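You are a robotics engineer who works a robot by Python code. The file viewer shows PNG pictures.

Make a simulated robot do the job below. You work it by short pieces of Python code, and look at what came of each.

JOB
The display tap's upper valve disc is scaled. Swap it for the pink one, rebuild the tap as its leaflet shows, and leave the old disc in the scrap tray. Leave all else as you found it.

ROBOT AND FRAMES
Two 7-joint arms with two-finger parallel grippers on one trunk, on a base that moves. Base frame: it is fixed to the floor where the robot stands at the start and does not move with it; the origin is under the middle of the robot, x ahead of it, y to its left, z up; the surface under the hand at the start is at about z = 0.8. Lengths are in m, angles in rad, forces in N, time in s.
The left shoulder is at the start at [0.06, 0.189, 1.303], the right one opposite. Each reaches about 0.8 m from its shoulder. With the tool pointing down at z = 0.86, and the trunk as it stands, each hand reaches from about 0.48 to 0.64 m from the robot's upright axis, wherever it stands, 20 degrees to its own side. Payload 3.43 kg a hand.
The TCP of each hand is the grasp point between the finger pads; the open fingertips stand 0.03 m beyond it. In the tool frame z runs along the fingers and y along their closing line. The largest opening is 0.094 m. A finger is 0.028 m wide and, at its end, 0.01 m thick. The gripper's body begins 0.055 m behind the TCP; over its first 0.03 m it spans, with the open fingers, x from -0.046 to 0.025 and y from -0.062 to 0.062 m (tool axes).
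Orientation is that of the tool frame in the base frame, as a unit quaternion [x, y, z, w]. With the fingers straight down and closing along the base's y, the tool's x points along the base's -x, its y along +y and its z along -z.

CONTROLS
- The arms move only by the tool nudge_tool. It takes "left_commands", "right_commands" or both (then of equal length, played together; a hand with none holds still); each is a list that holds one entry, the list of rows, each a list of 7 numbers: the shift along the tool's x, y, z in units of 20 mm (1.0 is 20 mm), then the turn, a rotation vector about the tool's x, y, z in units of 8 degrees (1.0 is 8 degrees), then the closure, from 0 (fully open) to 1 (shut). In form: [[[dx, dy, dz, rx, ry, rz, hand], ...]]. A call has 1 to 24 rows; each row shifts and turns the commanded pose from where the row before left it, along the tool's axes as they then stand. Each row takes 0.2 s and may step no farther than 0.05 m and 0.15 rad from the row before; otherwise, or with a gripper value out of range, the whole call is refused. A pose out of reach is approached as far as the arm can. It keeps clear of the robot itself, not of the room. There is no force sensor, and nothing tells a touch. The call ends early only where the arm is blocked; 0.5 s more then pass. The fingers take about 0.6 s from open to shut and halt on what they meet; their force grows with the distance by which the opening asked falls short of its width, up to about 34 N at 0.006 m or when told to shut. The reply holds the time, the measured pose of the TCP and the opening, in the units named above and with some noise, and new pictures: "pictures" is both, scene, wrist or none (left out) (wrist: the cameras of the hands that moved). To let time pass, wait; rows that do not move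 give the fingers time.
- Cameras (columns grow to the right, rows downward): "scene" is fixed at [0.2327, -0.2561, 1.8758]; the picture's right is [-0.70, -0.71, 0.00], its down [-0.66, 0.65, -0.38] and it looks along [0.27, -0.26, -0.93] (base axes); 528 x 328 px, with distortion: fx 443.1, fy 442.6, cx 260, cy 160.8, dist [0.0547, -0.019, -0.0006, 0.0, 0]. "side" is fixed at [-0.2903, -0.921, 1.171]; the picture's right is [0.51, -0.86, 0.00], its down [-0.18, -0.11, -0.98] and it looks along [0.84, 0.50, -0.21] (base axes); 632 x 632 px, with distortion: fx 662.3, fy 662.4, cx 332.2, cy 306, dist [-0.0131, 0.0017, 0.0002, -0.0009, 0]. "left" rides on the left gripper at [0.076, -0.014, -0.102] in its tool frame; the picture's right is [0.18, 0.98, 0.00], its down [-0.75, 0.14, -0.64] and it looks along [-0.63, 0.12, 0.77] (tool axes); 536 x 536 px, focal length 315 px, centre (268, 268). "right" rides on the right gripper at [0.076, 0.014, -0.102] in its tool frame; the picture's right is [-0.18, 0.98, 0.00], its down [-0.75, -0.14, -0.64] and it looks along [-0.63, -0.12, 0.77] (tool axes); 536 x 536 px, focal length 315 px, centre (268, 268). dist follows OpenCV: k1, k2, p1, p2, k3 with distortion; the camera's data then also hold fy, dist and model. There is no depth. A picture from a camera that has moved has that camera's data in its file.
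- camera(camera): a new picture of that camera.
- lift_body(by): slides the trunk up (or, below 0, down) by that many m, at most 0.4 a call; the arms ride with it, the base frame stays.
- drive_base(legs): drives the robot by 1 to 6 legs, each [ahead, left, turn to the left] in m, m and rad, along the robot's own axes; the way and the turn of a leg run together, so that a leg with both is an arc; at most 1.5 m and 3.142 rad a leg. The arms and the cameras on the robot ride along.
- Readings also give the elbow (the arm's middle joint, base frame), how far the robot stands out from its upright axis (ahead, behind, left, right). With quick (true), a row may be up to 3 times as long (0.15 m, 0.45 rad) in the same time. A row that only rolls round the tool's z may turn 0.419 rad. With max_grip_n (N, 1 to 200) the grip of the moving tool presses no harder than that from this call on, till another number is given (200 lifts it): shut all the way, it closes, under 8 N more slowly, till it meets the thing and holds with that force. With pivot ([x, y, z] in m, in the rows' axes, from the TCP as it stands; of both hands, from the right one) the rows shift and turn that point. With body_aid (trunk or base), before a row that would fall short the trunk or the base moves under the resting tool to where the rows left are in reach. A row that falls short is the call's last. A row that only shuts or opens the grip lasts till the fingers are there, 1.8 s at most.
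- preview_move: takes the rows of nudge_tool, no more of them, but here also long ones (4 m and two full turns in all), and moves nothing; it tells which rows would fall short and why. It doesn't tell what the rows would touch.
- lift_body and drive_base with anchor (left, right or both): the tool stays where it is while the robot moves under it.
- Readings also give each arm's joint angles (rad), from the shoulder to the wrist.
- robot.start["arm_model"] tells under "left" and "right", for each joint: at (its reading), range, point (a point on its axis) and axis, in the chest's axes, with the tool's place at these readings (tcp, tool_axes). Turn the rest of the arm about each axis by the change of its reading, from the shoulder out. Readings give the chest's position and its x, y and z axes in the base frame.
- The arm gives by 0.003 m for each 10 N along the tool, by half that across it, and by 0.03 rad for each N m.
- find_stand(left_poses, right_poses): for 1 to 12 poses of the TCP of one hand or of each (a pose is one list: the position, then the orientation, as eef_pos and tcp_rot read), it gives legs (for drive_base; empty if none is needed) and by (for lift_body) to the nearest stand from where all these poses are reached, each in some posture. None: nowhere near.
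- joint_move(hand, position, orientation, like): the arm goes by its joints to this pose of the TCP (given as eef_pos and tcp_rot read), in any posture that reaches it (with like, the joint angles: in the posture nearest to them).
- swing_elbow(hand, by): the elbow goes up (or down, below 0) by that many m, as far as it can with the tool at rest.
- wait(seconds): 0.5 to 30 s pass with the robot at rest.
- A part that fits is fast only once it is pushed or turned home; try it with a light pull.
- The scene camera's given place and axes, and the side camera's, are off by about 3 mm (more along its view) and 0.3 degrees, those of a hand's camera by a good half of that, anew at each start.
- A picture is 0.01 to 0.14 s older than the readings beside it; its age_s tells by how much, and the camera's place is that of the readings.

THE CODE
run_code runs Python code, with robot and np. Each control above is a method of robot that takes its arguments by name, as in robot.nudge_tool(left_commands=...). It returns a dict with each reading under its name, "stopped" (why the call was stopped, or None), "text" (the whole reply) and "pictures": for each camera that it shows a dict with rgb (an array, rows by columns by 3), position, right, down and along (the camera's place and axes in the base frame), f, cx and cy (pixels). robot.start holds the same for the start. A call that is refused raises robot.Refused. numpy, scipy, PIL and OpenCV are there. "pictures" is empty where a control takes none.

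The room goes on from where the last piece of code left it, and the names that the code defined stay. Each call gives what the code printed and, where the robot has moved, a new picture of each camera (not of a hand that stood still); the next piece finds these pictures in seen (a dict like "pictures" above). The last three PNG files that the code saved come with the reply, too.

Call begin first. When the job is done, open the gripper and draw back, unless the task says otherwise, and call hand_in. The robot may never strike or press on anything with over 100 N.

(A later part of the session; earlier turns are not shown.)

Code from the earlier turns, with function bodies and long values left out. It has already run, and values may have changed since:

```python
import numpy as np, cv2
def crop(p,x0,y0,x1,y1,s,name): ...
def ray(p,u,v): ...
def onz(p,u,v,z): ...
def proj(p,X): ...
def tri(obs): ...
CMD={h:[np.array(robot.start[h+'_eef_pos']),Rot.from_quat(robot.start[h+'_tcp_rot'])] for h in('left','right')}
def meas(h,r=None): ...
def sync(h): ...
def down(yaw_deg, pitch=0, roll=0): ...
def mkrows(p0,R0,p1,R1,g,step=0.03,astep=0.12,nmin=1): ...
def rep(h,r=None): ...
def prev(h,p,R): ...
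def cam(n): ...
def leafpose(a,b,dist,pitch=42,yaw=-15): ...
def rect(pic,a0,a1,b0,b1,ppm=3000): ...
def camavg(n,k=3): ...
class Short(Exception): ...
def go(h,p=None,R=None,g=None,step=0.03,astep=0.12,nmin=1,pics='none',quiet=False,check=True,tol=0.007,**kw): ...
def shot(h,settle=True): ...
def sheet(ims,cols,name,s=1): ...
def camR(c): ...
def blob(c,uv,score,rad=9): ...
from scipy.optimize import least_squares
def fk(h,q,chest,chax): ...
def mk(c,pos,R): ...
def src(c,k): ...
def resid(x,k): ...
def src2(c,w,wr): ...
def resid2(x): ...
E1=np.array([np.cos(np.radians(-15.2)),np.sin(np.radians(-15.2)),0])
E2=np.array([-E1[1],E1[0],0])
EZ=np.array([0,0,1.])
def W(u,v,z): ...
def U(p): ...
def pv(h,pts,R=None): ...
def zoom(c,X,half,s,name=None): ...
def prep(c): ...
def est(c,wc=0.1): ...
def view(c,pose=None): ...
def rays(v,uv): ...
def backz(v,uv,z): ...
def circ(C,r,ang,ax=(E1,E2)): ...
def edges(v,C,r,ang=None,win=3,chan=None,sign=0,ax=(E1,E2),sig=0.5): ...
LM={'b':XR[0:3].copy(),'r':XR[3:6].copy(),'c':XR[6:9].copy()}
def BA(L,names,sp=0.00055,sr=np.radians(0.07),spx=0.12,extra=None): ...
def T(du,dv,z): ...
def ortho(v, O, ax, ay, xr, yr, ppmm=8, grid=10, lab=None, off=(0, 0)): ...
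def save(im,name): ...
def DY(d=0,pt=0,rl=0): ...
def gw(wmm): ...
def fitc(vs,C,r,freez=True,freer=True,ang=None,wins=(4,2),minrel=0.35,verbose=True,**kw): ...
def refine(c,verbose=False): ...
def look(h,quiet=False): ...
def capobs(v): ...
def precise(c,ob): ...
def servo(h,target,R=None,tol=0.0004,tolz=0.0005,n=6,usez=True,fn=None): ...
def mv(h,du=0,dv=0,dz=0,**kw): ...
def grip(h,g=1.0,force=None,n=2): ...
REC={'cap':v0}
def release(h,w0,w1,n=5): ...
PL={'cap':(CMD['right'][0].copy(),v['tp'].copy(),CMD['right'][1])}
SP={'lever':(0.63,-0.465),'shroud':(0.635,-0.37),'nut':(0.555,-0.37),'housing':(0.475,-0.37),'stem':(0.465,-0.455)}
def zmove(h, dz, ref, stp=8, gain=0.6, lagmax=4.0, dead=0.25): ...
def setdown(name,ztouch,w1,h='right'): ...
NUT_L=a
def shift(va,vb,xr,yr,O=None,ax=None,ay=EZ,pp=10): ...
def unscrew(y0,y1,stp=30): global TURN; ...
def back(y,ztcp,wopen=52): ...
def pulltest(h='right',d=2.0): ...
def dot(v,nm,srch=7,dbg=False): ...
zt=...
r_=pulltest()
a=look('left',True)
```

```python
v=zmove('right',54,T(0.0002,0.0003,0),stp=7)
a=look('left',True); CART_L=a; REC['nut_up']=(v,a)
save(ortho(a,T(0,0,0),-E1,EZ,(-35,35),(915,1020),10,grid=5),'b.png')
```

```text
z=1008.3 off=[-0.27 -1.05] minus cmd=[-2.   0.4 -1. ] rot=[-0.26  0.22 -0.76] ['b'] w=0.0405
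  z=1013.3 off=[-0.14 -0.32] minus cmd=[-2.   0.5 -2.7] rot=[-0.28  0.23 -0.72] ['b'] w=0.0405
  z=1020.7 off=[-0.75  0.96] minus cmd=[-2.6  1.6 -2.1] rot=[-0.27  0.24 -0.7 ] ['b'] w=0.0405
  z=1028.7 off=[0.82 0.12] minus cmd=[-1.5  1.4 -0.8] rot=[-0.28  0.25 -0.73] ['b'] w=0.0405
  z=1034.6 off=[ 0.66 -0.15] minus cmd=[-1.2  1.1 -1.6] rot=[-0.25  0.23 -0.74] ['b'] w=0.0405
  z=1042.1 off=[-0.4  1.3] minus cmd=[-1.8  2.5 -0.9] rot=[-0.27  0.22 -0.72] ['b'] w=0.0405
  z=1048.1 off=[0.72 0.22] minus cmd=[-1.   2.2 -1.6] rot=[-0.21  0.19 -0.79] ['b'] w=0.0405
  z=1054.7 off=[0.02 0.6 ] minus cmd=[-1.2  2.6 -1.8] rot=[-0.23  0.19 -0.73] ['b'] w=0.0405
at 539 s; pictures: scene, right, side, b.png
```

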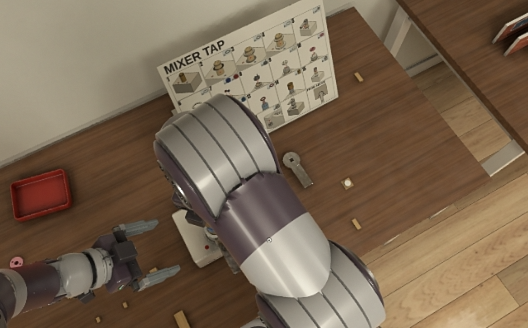

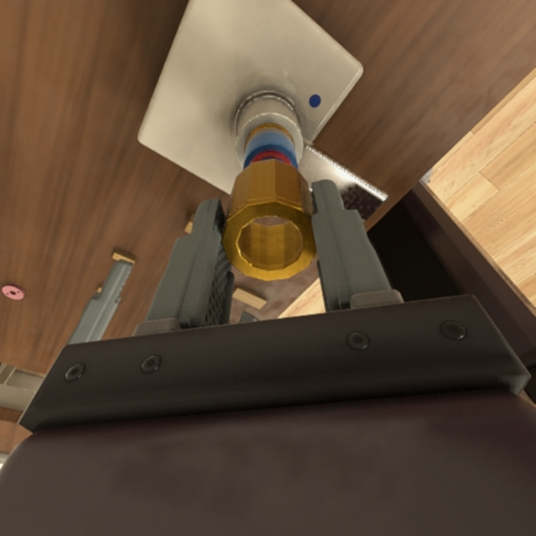

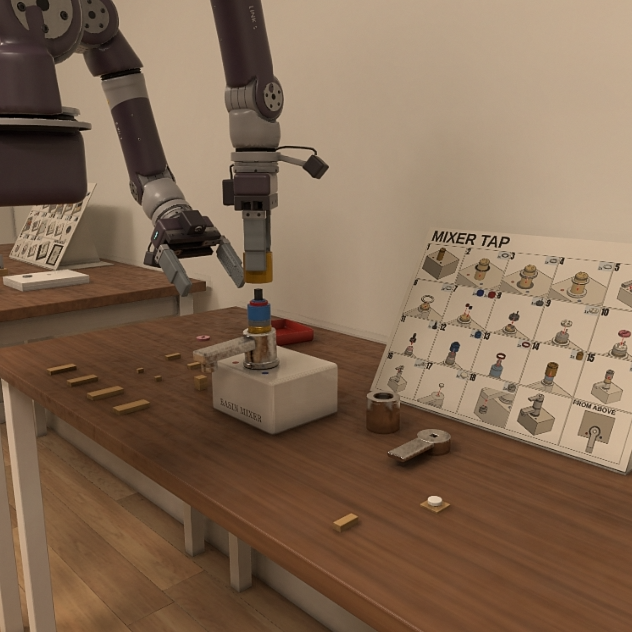

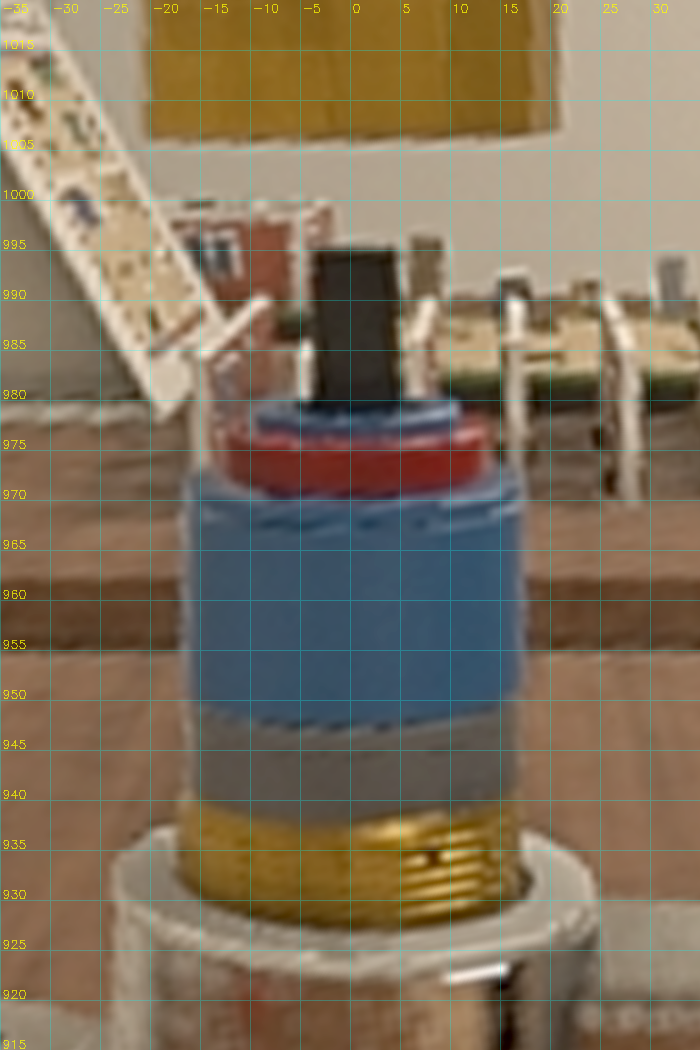

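```python
def rebase(h,v,pos=True):
    CMD[h][1]=v['tR']
    if pos: CMD[h][0]=v['tp'].copy()
mv('right',0,0,12)
go('right',R=DY(0),astep=0.14,quiet=True)
v=look('right'); rebase('right',v)
go('right',R=DY(0),quiet=True)
v=setdown('nut',0.848,56)
```

```text
right: uvz=[ 541.5 -210.1 1067.8] rel tap=[ 1.72 -0.66] minus cmd=[ 0.3  1.1 -0.7] rot err=[-0.26 -0.05 -0.52] dots=['b', 'r'] w=0.0405
right: uvz=[ 552.8 -369.6  853.2] rel tap=[  13.04 -160.17] minus cmd=[-2.2  0.4 -0.8] rot err=[0.2  0.19 0.02] dots=[] w=0.0405
right: uvz=[ 551.1 -369.   850.2] rel tap=[  11.29 -159.6 ] minus cmd=[-3.9  1.  -0.8] rot err=[ 0.18  0.19 -0.01] dots=[] w=0.0405
right: uvz=[ 551.7 -368.8  849.3] rel tap=[  11.93 -159.39] minus cmd=[-3.3  1.2  0.3] rot err=[ 0.13  0.1  -0.03] dots=[] w=0.0405
right: uvz=[ 551.8 -368.9  849.1] rel tap=[  12.04 -159.46] minus cmd=[-3.2  1.1  1.6] rot err=[ 0.08  0.19 -0.02] dots=[] w=0.0405
at 553 s; pictures: scene, right, side
```

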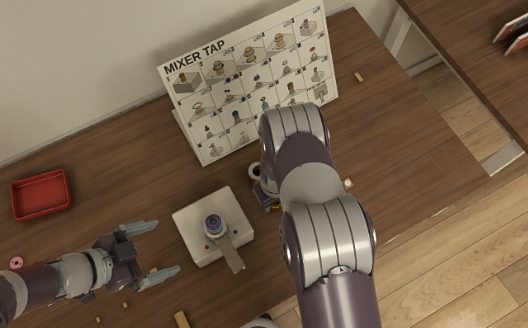

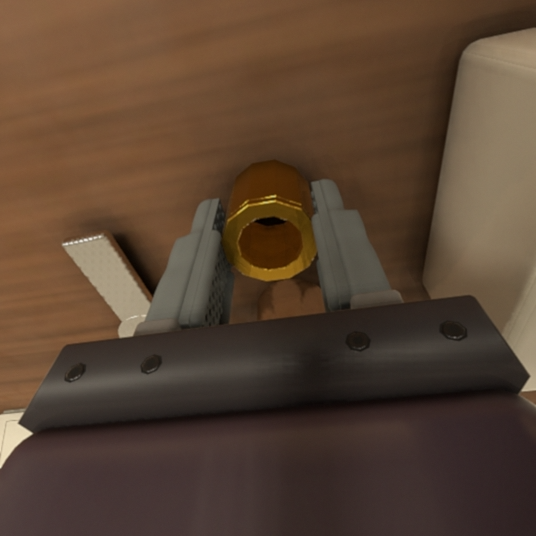

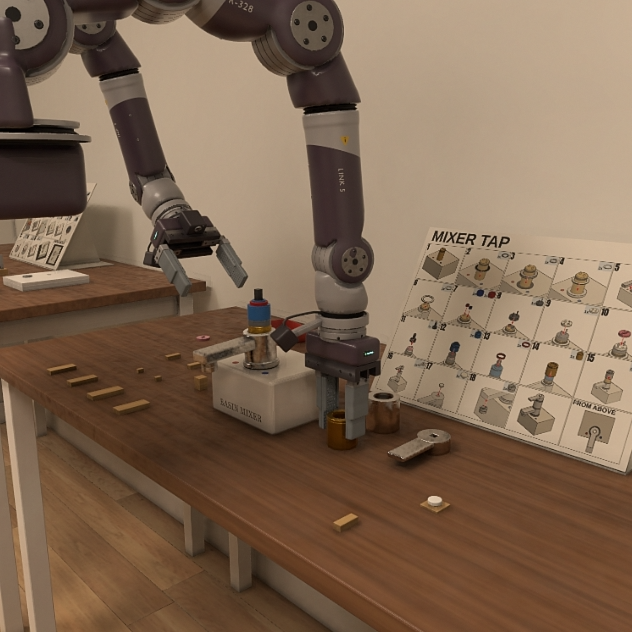

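```python
mv('right',0,0,1.8); v=look('right')
PL['nut']=(CMD['right'][0].copy(),v['tp'].copy(),CMD['right'][1]); v1=v
print(release('right',39,56,8))
mv('right',0,0,60,step=0.015)
go('right',W(*SP['nut'],1.05),quiet=True)
go('right',T(0,0,1.05),quiet=True,g=gw(40))
v=servo('right',T(0,0,1.035),tol=0.0007,tolz=0.002); RING0=v
save(ortho(v,T(0,0,0.977),-E2,E1,(-25,25),(-35,25),14,grid=5),'a.png')
mv('right',0,0,-32,step=0.01)
v=servo('right',T(0,0,1.0022),tolz=0.0004)
a=look('left')
save(ortho(a,T(0,0,0),-E1,EZ,(-35,35),(945,1000),14,grid=5),'b.png')
```

```text
right: uvz=[ 551.7 -368.8  849.3] rel tap=[  11.91 -159.37] minus cmd=[-3.3  1.2 -0. ] rot err=[ 0.11  0.14 -0.03] dots=[] w=0.0405
0.0561
right servo 2: err=[ 0.37 -0.05  1.2 ] uvz=[ 540.2 -209.5 1036.2] minus cmd=[ 0.2  0.8 -1.6] rot err=[0.13 0.3  0.02] dots=['b', 'r'] w=0.04
right servo 3: err=[-0.37  0.14  0.24] uvz=[ 539.4 -209.3 1002.4] minus cmd=[-0.3  0.4 -0.9] rot err=[0.16 0.28 0.01] dots=['b', 'r'] w=0.04
left: uvz=[ 538.3  -80.8 1004.7] rel tap=[ -1.46 128.56] minus cmd=[-1.7 -0.8 -0.3] rot err=[ 0.31 -0.08 -0.08] dots=['r'] w=0.094
at 569 s; pictures: scene, right, side, a.png, b.png
```

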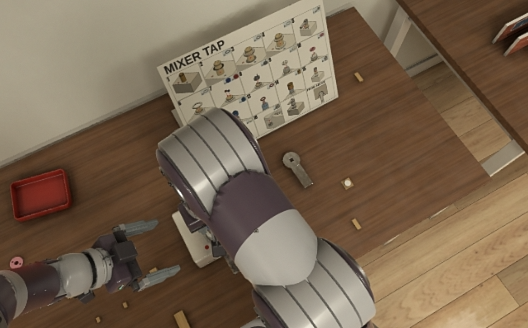

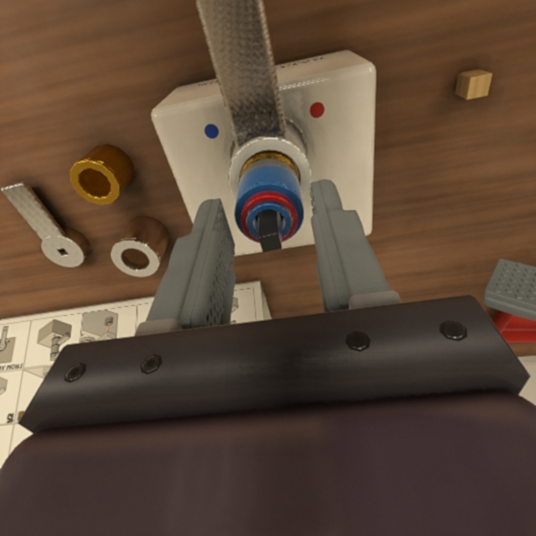

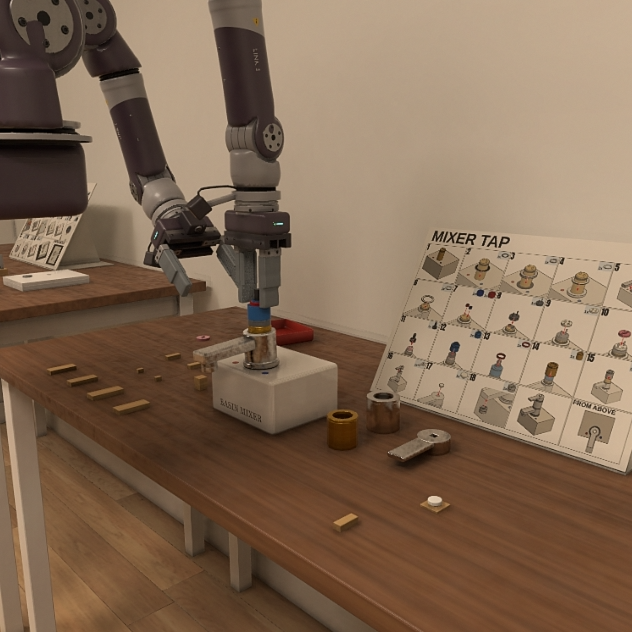

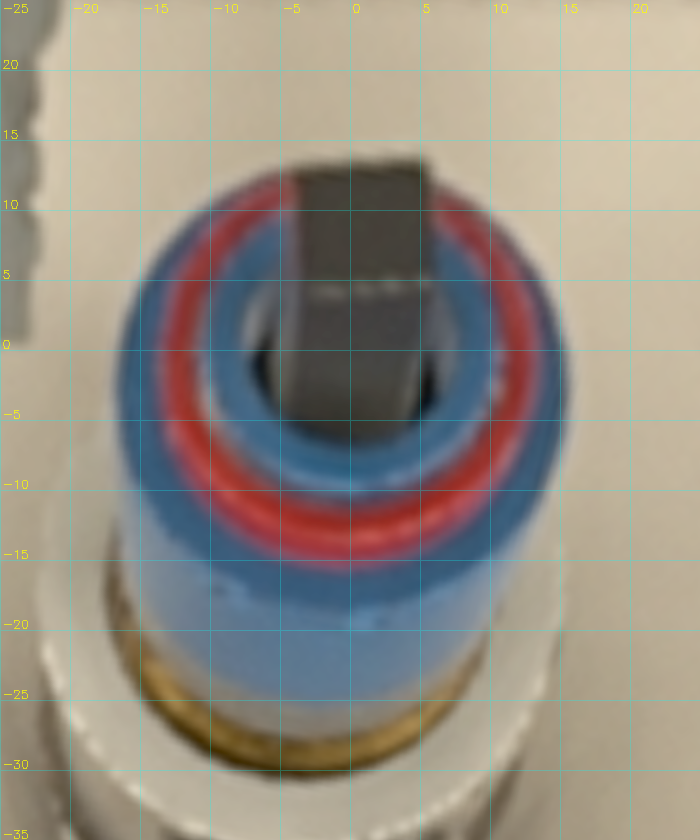

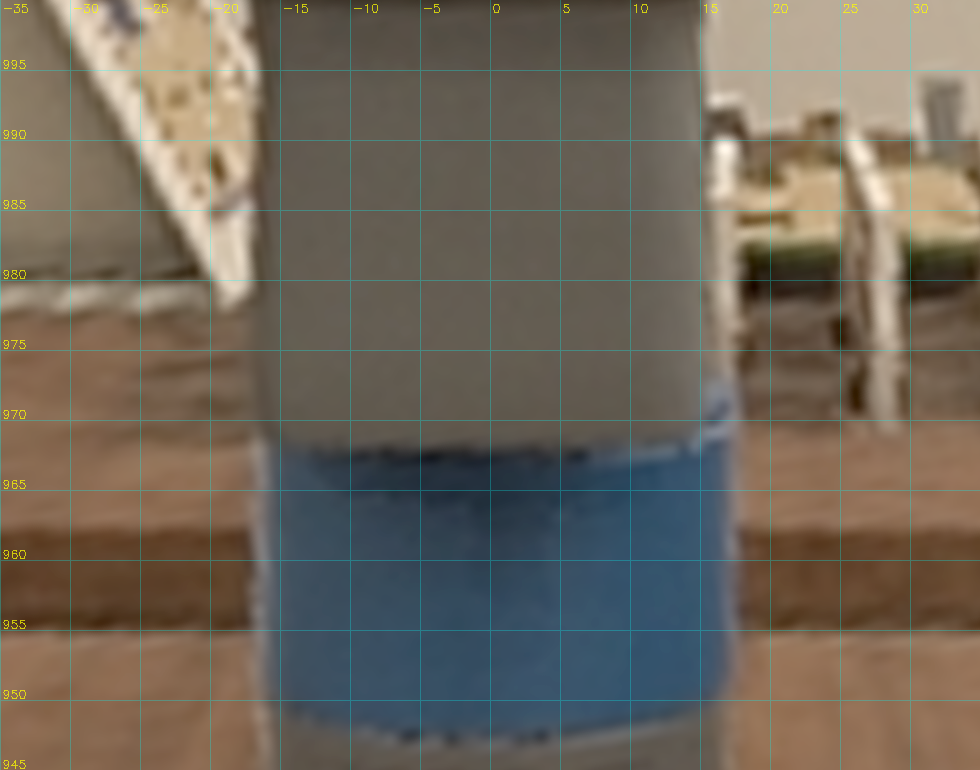

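```python
mv('right',0,0,0.9); v=look('right')
w=grip('right',1.0,12,6); print(w)
REC['ring']=v=look('right')
if 0.022<w<0.028:
    for dz in(2,2,3):
        mv('right',0,0,dz,step=0.003); v=look('right')
a=look('left',True)
save(ortho(a,T(0,0,0),-E1,EZ,(-35,35),(945,1000),14,grid=5),'b.png')
zoom(v,T(0,0,0.98),60,6,'a.png')
```

```text
right: uvz=[ 539.4 -209.1 1002.4] rel tap=[-0.42  0.27] minus cmd=[-0.3  0.6 -1.8] rot err=[0.11 0.28 0.01] dots=['b', 'r'] w=0.04
0.0255
right: uvz=[ 538.9 -208.8 1003.1] rel tap=[-0.91  0.61] minus cmd=[-0.8  0.9 -1.2] rot err=[0.21 0.04 0.07] dots=['b', 'r'] w=0.0255
right: uvz=[ 539.4 -209.7 1005.2] rel tap=[-0.38 -0.3 ] minus cmd=[-0.3 -0.  -1.1] rot err=[0.19 0.02 0.08] dots=['b', 'r'] w=0.0255
right: uvz=[ 539.1 -210.2 1007.5] rel tap=[-0.74 -0.76] minus cmd=[-0.6 -0.5 -0.7] rot err=[0.2  0.04 0.06] dots=['b', 'r'] w=0.0255
right: uvz=[ 538.5 -209.2 1010.5] rel tap=[-1.32  0.16] minus cmd=[-1.2  0.4 -0.7] rot err=[0.17 0.1  0.03] dots=['b', 'r'] w=0.0255
at 576 s; pictures: scene, right, side, b.png, a.png
```

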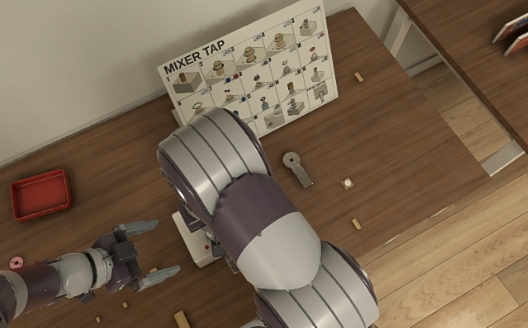

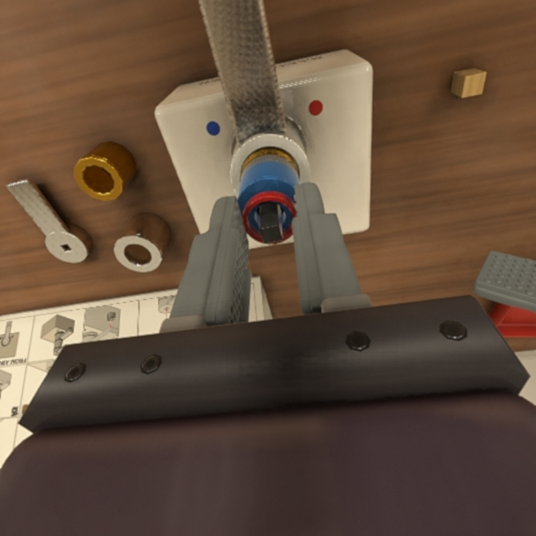

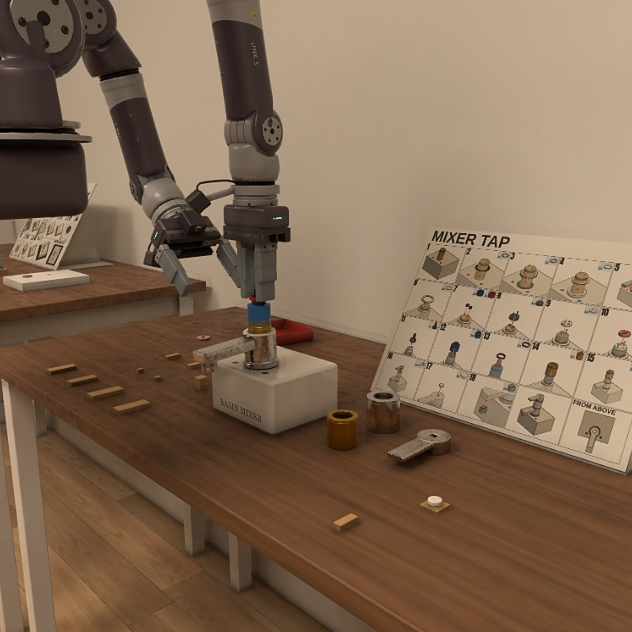

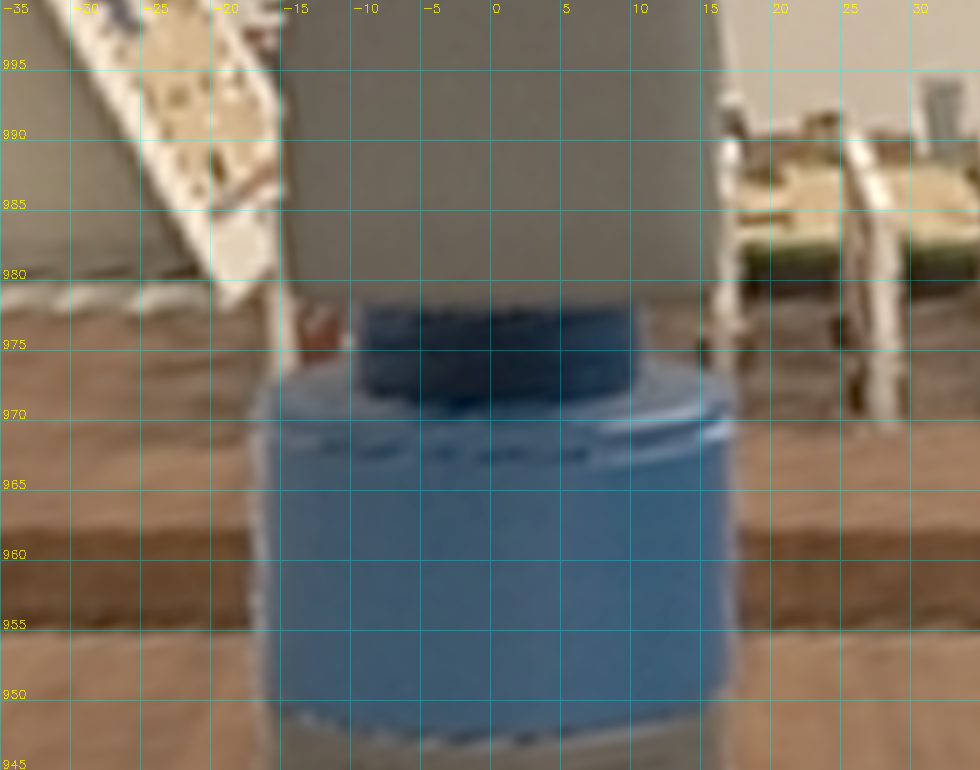

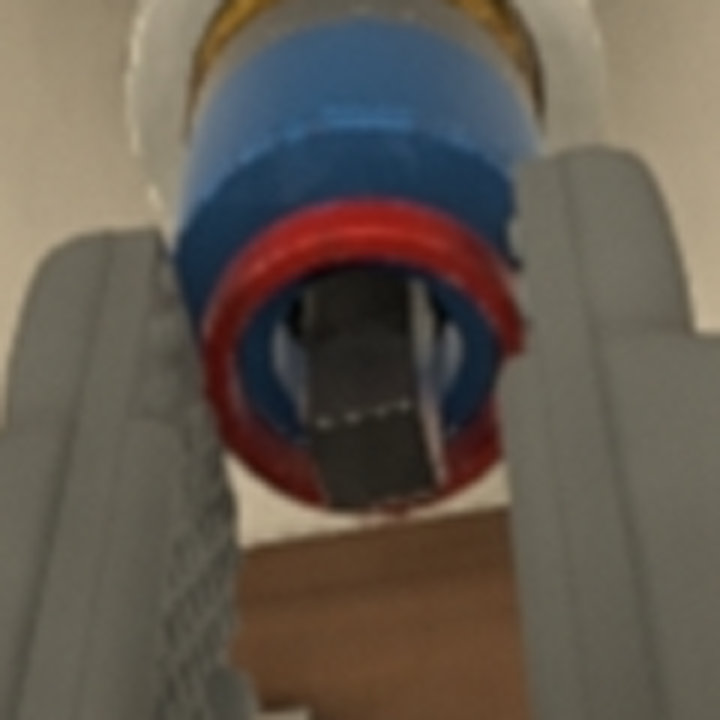

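```python
mv('right',0.8,0,32,step=0.008)
SP['ring']=(0.41,-0.445); SP['stem']=(0.475,-0.455)
v=setdown('ring',0.831,38)
zoom(cam('side'),W(*SP['ring'],0.81),30,12,'b.png')
```

```text
right: uvz=[ 409.4 -444.4  834.2] rel tap=[-130.43 -235.05] minus cmd=[-0.6  0.6 -2.8] rot err=[0.24 0.02 0.1 ] dots=[] w=0.0255
right: uvz=[ 408.8 -443.3  832.1] rel tap=[-130.98 -233.88] minus cmd=[-1.2  1.7 -1.9] rot err=[0.19 0.04 0.07] dots=[] w=0.0255
right: uvz=[ 409.  -442.5  831.1] rel tap=[-130.81 -233.1 ] minus cmd=[-1.   2.5 -0.9] rot err=[0.21 0.04 0.05] dots=[] w=0.0255
right: uvz=[ 408.4 -442.7  830.8] rel tap=[-131.43 -233.33] minus cmd=[-1.6  2.3  0.3] rot err=[0.21 0.04 0.05] dots=[] w=0.0255
at 587 s; pictures: scene, right, side, b.png
```

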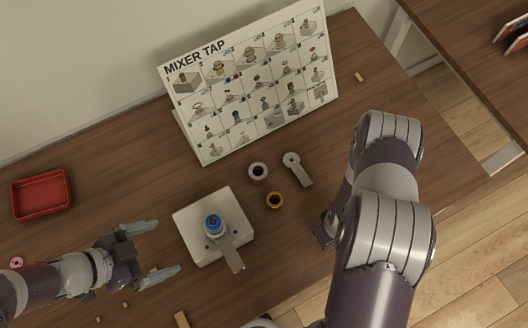

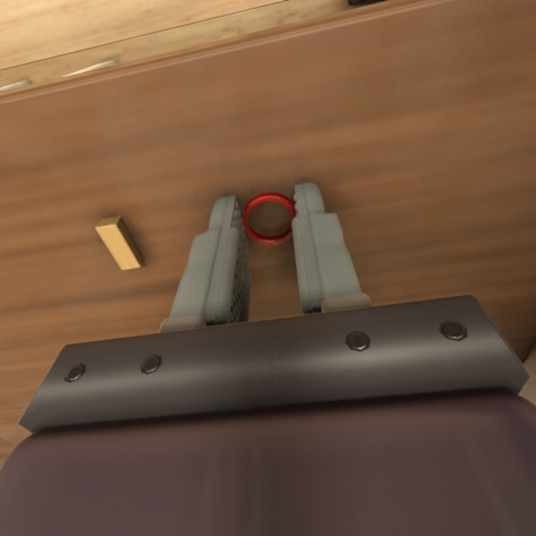

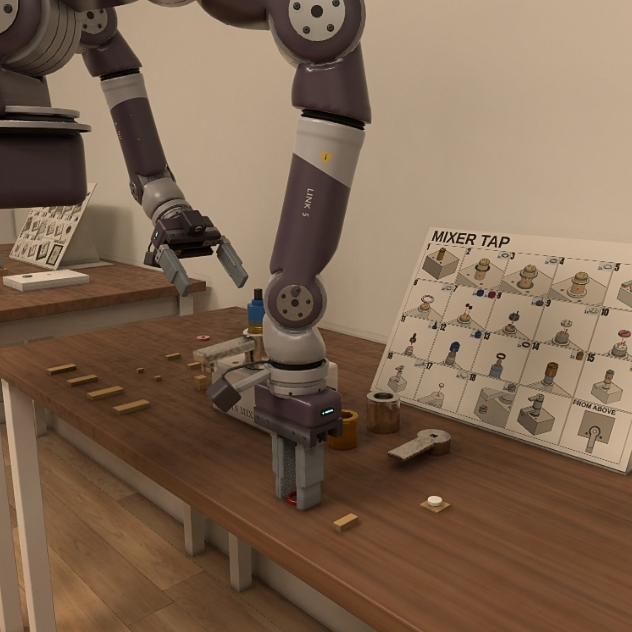

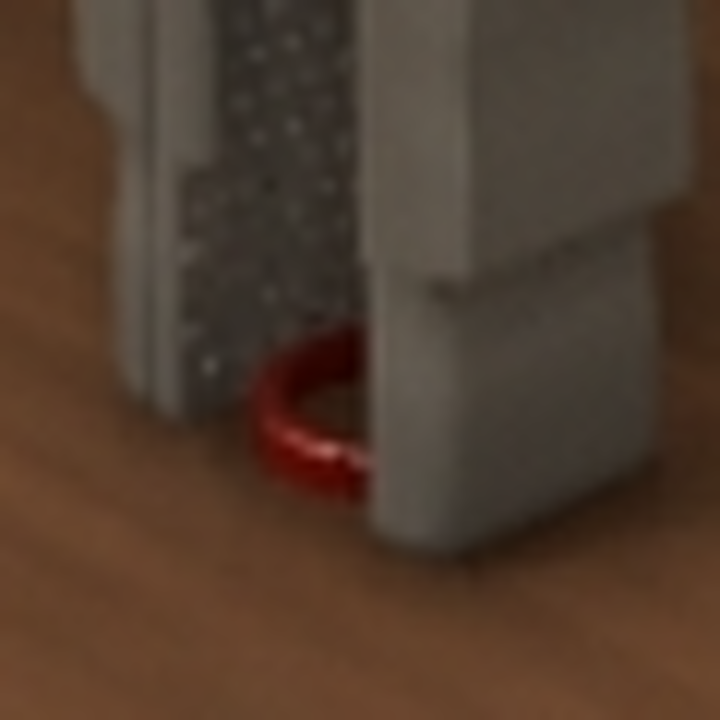

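```python
mv('right',0,0,1.0); v=look('right')
PL['ring']=(CMD['right'][0].copy(),v['tp'].copy(),CMD['right'][1])
print(release('right',24,38,8))
mv('right',0,0,30,step=0.01); v=look('right'); RING_T=v
go('right',W(*SP['ring'],1.05),quiet=True)
go('left',W(.54,-.08,0.99),quiet=True)
go('right',T(0,0,1.05),quiet=True,g=gw(46))
v=servo('right',T(0,0,1.035),tol=0.0007,tolz=0.002); HOUS0=v; HOUS_L=look('left')
mv('right',0,0,-51,step=0.01)
v=servo('right',T(0,0,0.984),tol=0.0003,tolz=0.0007,n=8)
w=grip('right',1.0,20,5); print(w)
REC['housing']=v=look('right')
for dz in(2,2):
    mv('right',0,0,dz,step=0.003); v=look('right')
a=look('left',True)
sheet([ortho(x,T(0,0,0),-E1,EZ,(-30,30),(925,1000),12,grid=5) for x in(HOUS_L,a)],2,'b.png')
```

```text
right: uvz=[ 408.4 -442.7  830.9] rel tap=[-131.43 -233.33] minus cmd=[-1.6  2.3 -0.6] rot err=[0.21 0.04 0.05] dots=[] w=0.0255
0.0376
right: uvz=[ 407.6 -444.3  860.6] rel tap=[-132.21 -234.91] minus cmd=[-2.4  0.7 -0.9] rot err=[0.45 0.29 0.09] dots=[] w=0.0376
right servo 2: err=[ 0.27 -0.47 -0.31] uvz=[ 540.1 -209.9 1034.7] minus cmd=[-2.5  2.  -1.1] rot err=[0.41 0.3  0.06] dots=['b', 'r'] w=0.0454
left: uvz=[539.8 -81.2 989.7] rel tap=[  0.03 128.24] minus cmd=[-0.2 -1.2 -0.3] rot err=[ 0.28 -0.02 -0.15] dots=['r'] w=0.094
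right servo 7: err=[0.48 0.51 0.19] uvz=[ 540.3 -208.9  984.2] minus cmd=[-1.1  1.  -0.6] rot err=[0.39 0.26 0.05] dots=['b', 'r'] w=0.0454
0.0326
right: uvz=[ 540.5 -209.6  983.7] rel tap=[ 0.72 -0.22] minus cmd=[-0.8  0.3 -1.1] rot err=[0.22 0.11 0.09] dots=['b', 'r'] w=0.0326
right: uvz=[ 540.3 -209.8  986.3] rel tap=[ 0.51 -0.39] minus cmd=[-1.   0.1 -0.5] rot err=[0.2  0.12 0.06] dots=['b', 'r'] w=0.0326
right: uvz=[ 540.4 -209.4  987.2] rel tap=[ 0.61 -0.01] minus cmd=[-0.9  0.5 -1.6] rot err=[0.21 0.09 0.13] dots=['b', 'r'] w=0.0326
at 613 s; pictures: scene, right, left, side, b.png
```

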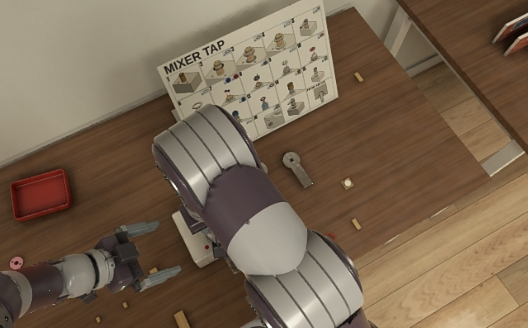

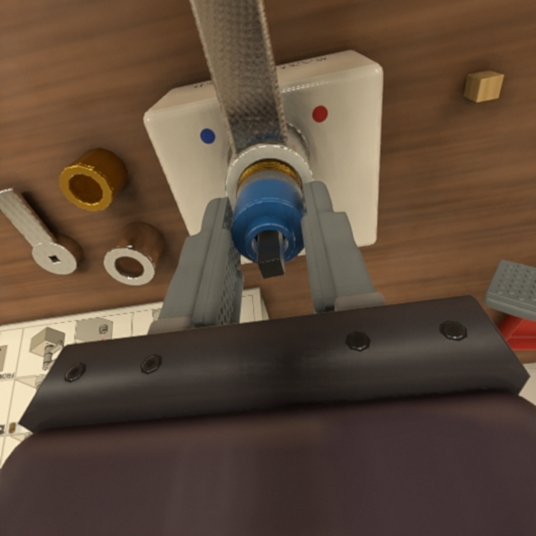

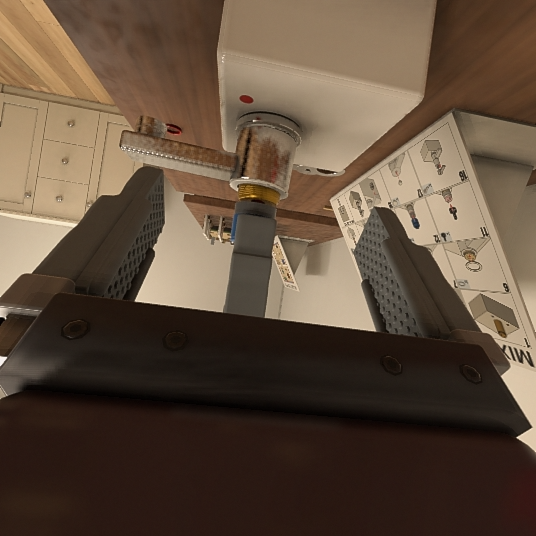

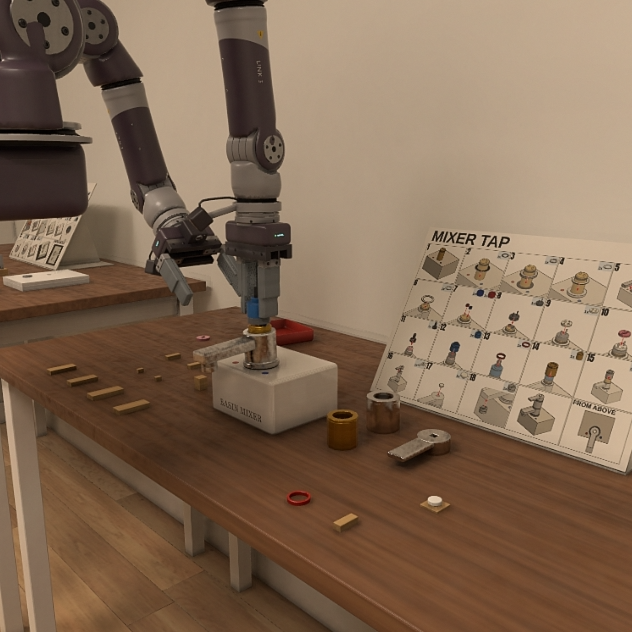

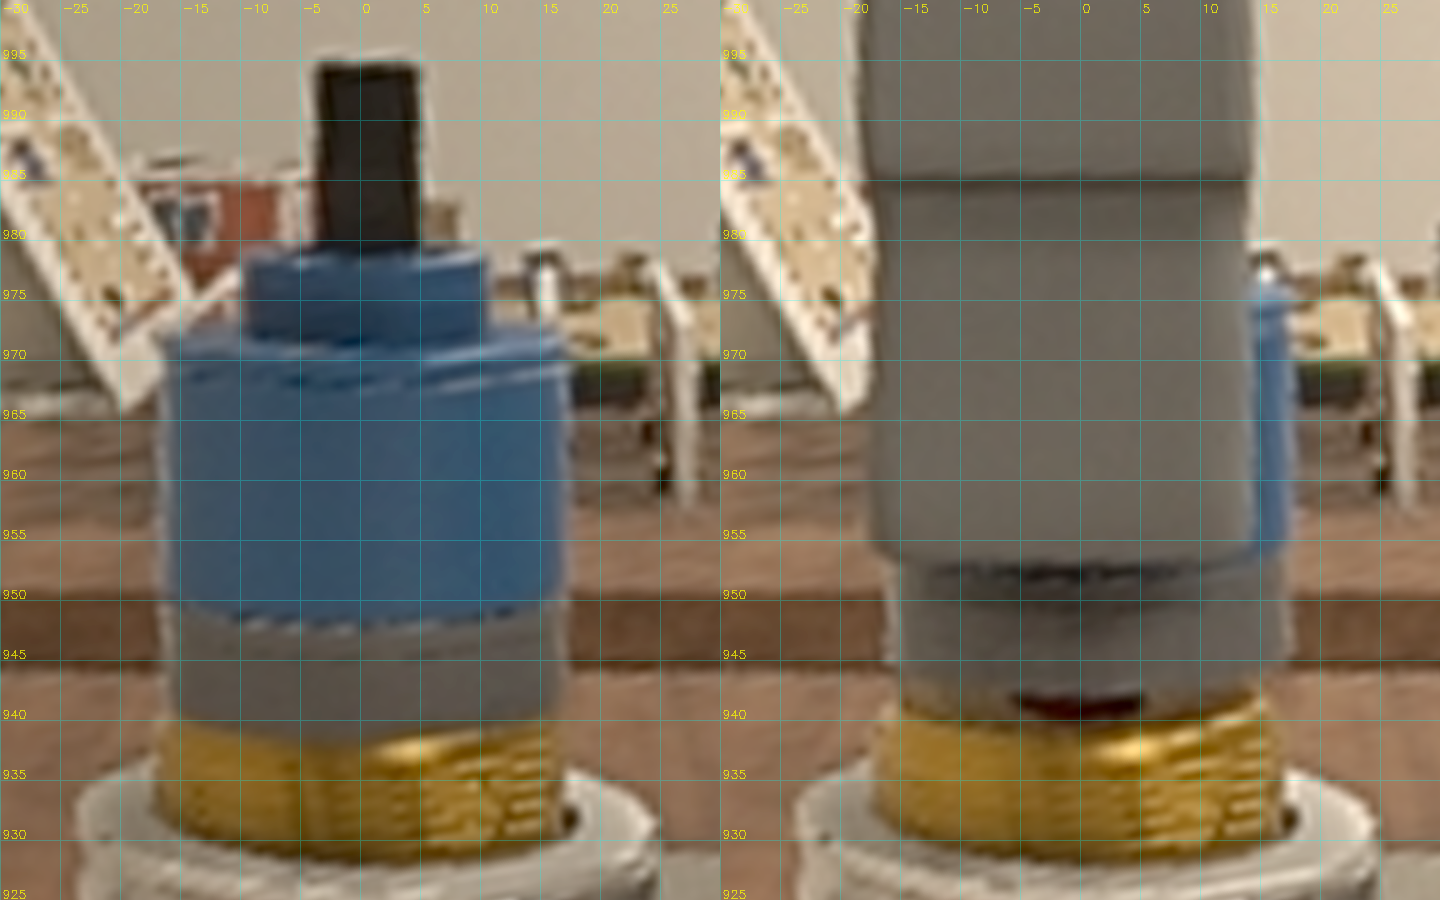

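```python
ims=[ortho(a,T(0,0,0),-E1,EZ,(-22,22),(930,960),9,grid=5)]
for du,dv in[(-0.8,0),(-0.8,0),(0.8,0.8),(0,-1.6),(0.8,0.8)]:
    mv('right',du,dv,0); v=look('right'); a=look('left',True); ims.append(ortho(a,T(0,0,0),-E1,EZ,(-22,22),(930,960),9,grid=5))
sheet(ims,3,'a.png',1.3)
zoom(cam('side'),T(0,0,0.95),25,14,'b.png')
```

```text
right: uvz=[ 540.2 -209.9  987.3] rel tap=[ 0.38 -0.45] minus cmd=[-0.4  0.1 -1.5] rot err=[0.21 0.1  0.1 ] dots=['b', 'r'] w=0.0326
right: uvz=[ 539.3 -210.6  987.5] rel tap=[-0.54 -1.24] minus cmd=[-0.5 -0.7 -1.3] rot err=[ 0.32 -0.18  0.08] dots=['b', 'r'] w=0.0326
right: uvz=[ 539.8 -209.5  987.7] rel tap=[ 0.01 -0.09] minus cmd=[-0.7 -0.4 -1.1] rot err=[0.17 0.13 0.1 ] dots=['b', 'r'] w=0.0326
right: uvz=[ 539.8 -211.1  987.2] rel tap=[-0.01 -1.68] minus cmd=[-0.8 -0.4 -1.6] rot err=[0.25 0.06 0.07] dots=['b', 'r'] w=0.0326
right: uvz=[ 541.3 -209.7  987.4] rel tap=[ 1.52 -0.26] minus cmd=[-0.   0.3 -1.4] rot err=[0.17 0.09 0.09] dots=['b', 'r'] w=0.0326
at 624 s; pictures: scene, side, a.png, b.png
```

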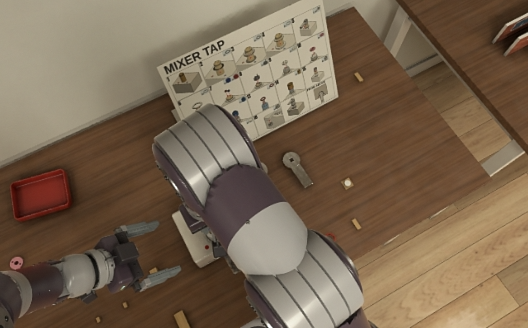

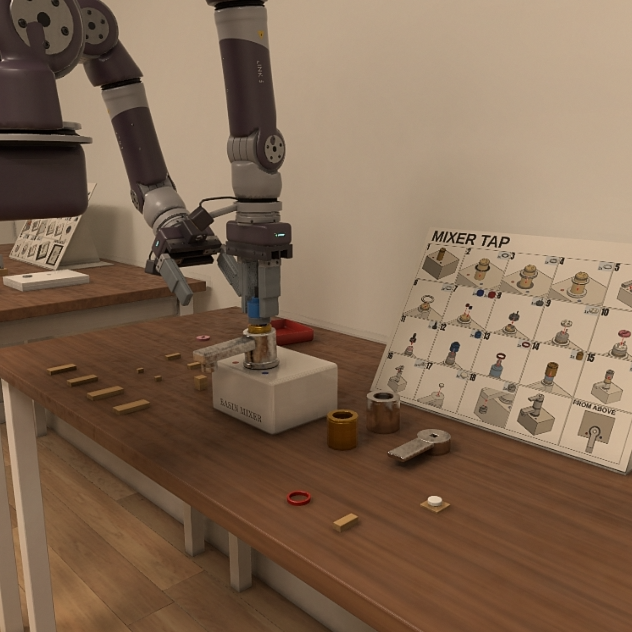

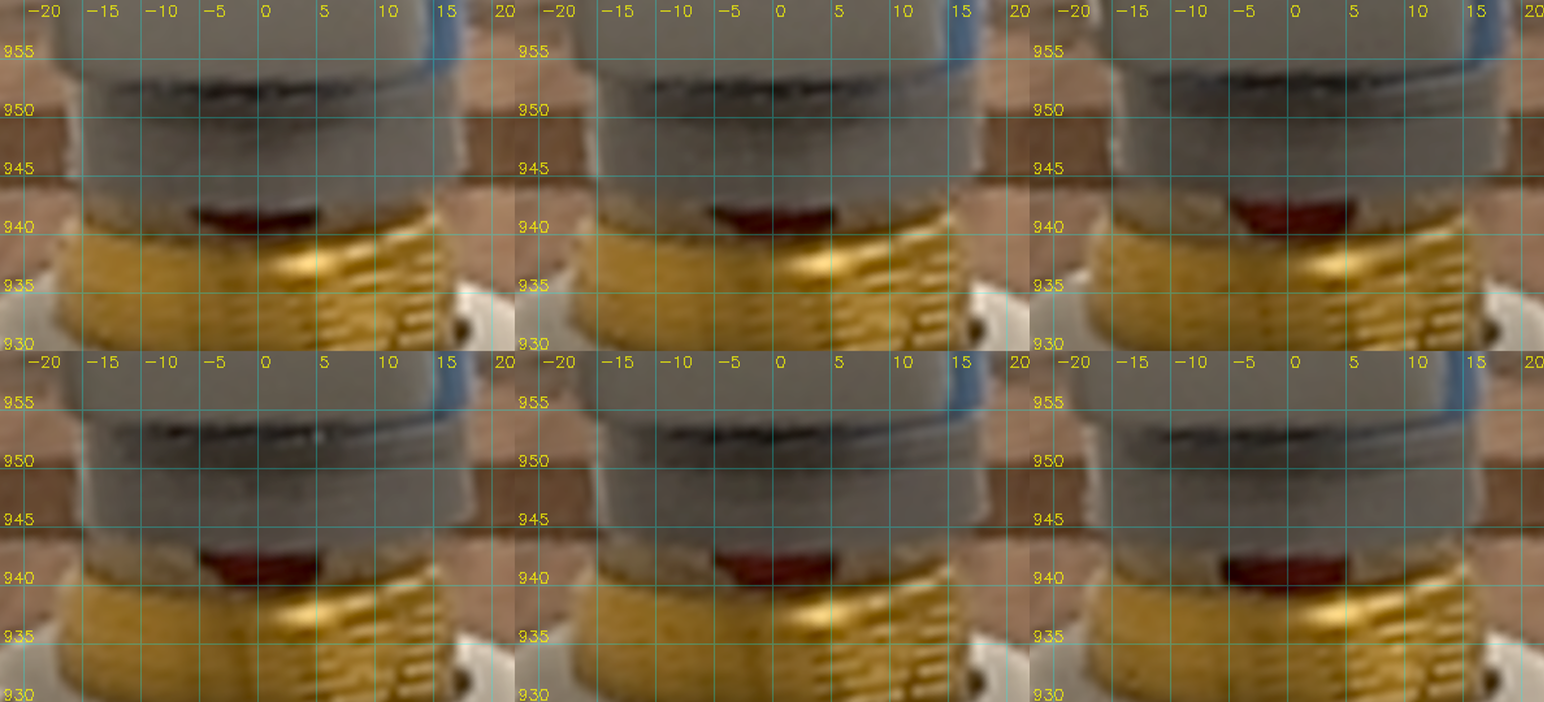

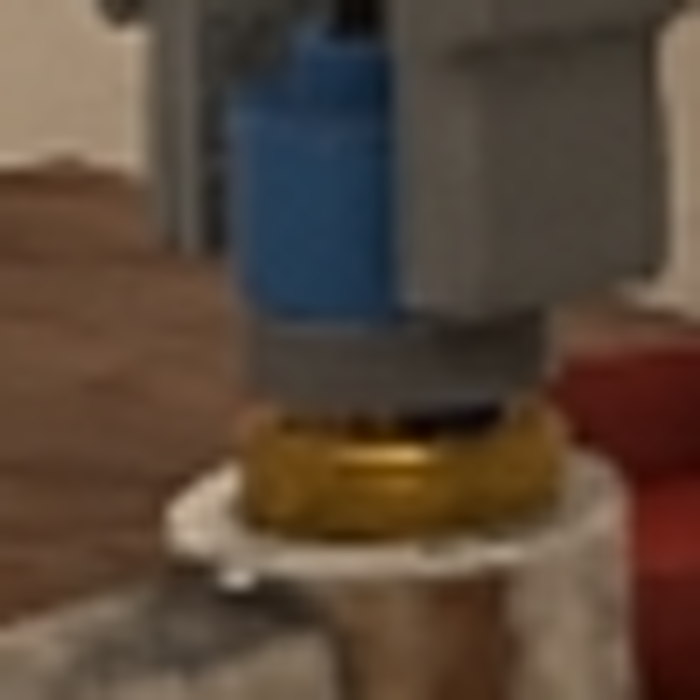

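```python
v=servo('right',T(0.0006,-0.0003,0.9875),tol=0.00025,tolz=0.0006,n=8)
ims=[ortho(HOUS_L,T(0,0,0),-E1,EZ,(-22,22),(930,960),9,grid=5)]
a=look('left',True); ims.append(ortho(a,T(0,0,0),-E1,EZ,(-22,22),(930,960),9,grid=5))
for dz in(-1.5,-1.5,-1.2,-1.0):
    mv('right',0,0,dz,step=0.002); v=look('right'); a=look('left',True); ims.append(ortho(a,T(0,0,0),-E1,EZ,(-22,22),(930,960),9,grid=5))
sheet(ims,3,'a.png',1.3)
```

```text
right servo 1: err=[-0.12  0.13  0.06] uvz=[ 540.3 -209.6  987.6] minus cmd=[-0.1  0.4 -1.3] rot err=[0.13 0.11 0.07] dots=['b', 'r'] w=0.0326
right: uvz=[ 540.5 -209.2  985.6] rel tap=[0.68 0.17] minus cmd=[ 0.1  0.7 -1.8] rot err=[0.16 0.14 0.05] dots=['b', 'r'] w=0.0326
right: uvz=[ 540.3 -209.6  984.6] rel tap=[ 0.45 -0.25] minus cmd=[-0.2  0.3 -1.3] rot err=[0.14 0.09 0.05] dots=['b', 'r'] w=0.0326
right: uvz=[ 540.5 -209.3  983.6] rel tap=[0.68 0.11] minus cmd=[ 0.1  0.7 -1.1] rot err=[0.15 0.12 0.09] dots=['b', 'r'] w=0.0326
right: uvz=[ 540.  -208.9  983.5] rel tap=[0.22 0.53] minus cmd=[-0.4  1.1 -0.2] rot err=[0.11 0.04 0.01] dots=['b', 'r'] w=0.0326
at 632 s; pictures: scene, right, side, a.png
```

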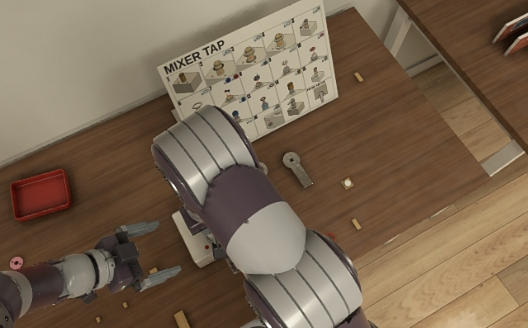

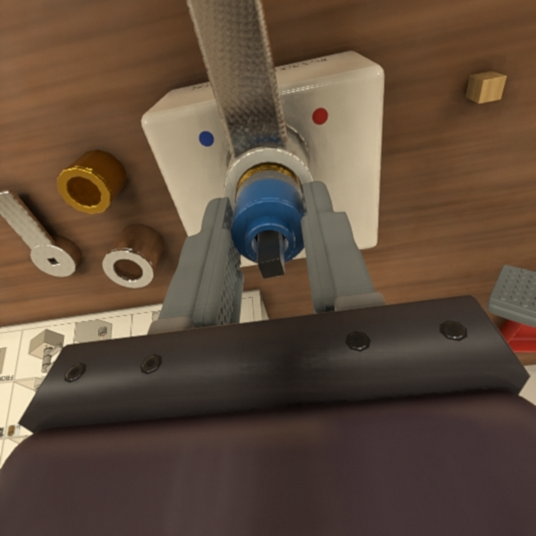

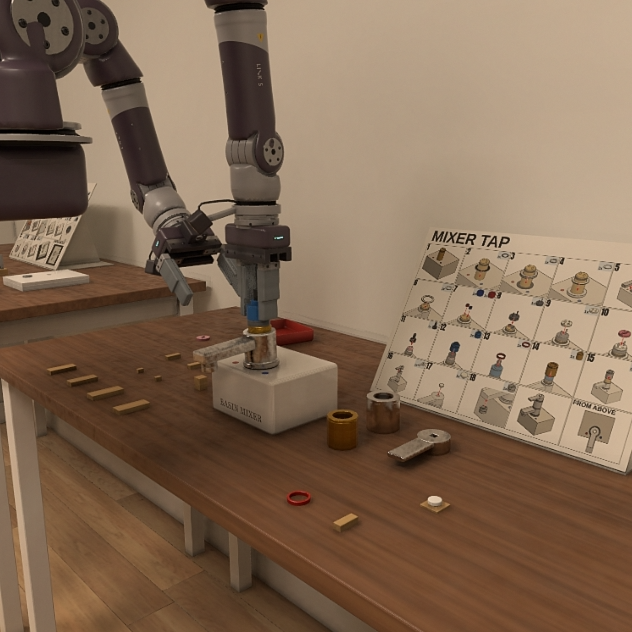

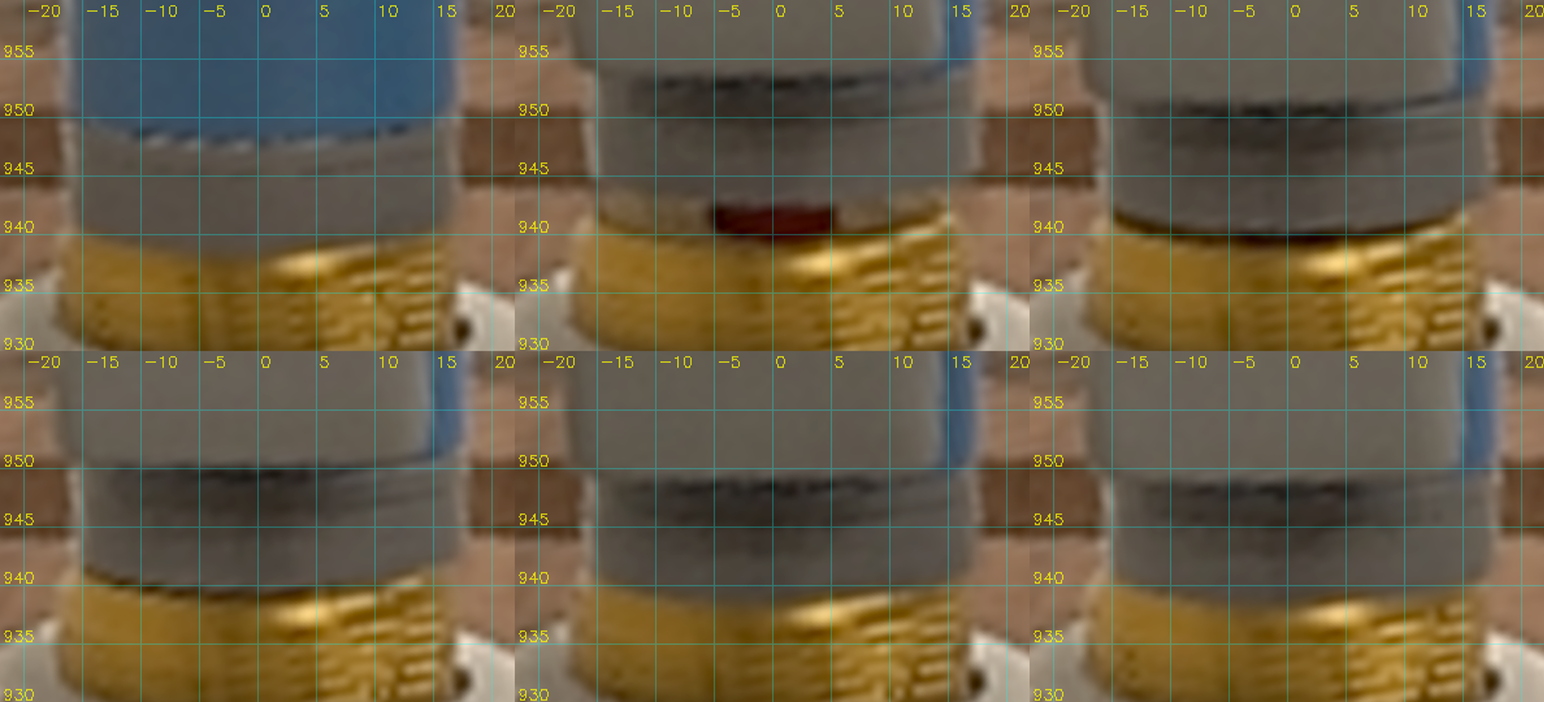

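```python
mv('right',0.5,-0.3,0.6); v=look('right')
print(release('right',31,46,8))
mv('right',0,0,7,step=0.004)
v=look('right'); a=look('left',True)
sheet([ortho(x,T(0,0,0),-E1,EZ,(-22,22),(930,960),14,grid=5) for x in(HOUS_L,a)],2,'a.png')
go('left',W(.52,-.01,1.04),quiet=True)
go('right',R=DY(135),astep=0.14,quiet=True)
v=servo('right',T(0,0,0.9912),tol=0.0003,tolz=0.0007,n=8)
RL=DY(-45,75)
def lpose(backmm,upmm):
    corner=T(0,0,0.995)+EZ*upmm*1e-3
    hdir=(E1-E2)/np.sqrt(2)
    return corner-hdir*backmm*1e-3-RL.apply([0.013,0,0.029])
print(U(lpose(0,0)),U(lpose(80,10)))
prev('left',lpose(100,25),RL)
```

```text
right: uvz=[ 540.5 -209.4  983.4] rel tap=[0.66 0.  ] minus cmd=[-0.5  0.9 -0.9] rot err=[0.18 0.12 0.11] dots=['b', 'r'] w=0.0326
0.0462
right: uvz=[ 539.8 -209.3  989.2] rel tap=[-0.01  0.06] minus cmd=[-1.1  0.9 -2. ] rot err=[-0.04  0.1   0.1 ] dots=['b', 'r'] w=0.0462
right servo 7: err=[-0.6   0.18 -0.66] uvz=[ 539.2 -209.2  990.5] minus cmd=[-2.6  1.3 -2.6] rot err=[ 0.35  0.16 -0.23] dots=['b'] w=0.0462
[ 0.5224 -0.1919  1.0151] [ 0.4659 -0.1353  1.0251]
left hand would fall short: row 2, 3 (row 2: joint 3, 6, 7 at its end (1 is at the shoulder); short by 0.043 m and 0.297 rad; the last pose is in reach with the trunk moved by 0.1 m; with body_aid the robot looks for a place from which the rows are in reach)
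at 650 s; pictures: scene, right, left, side, a.png
```

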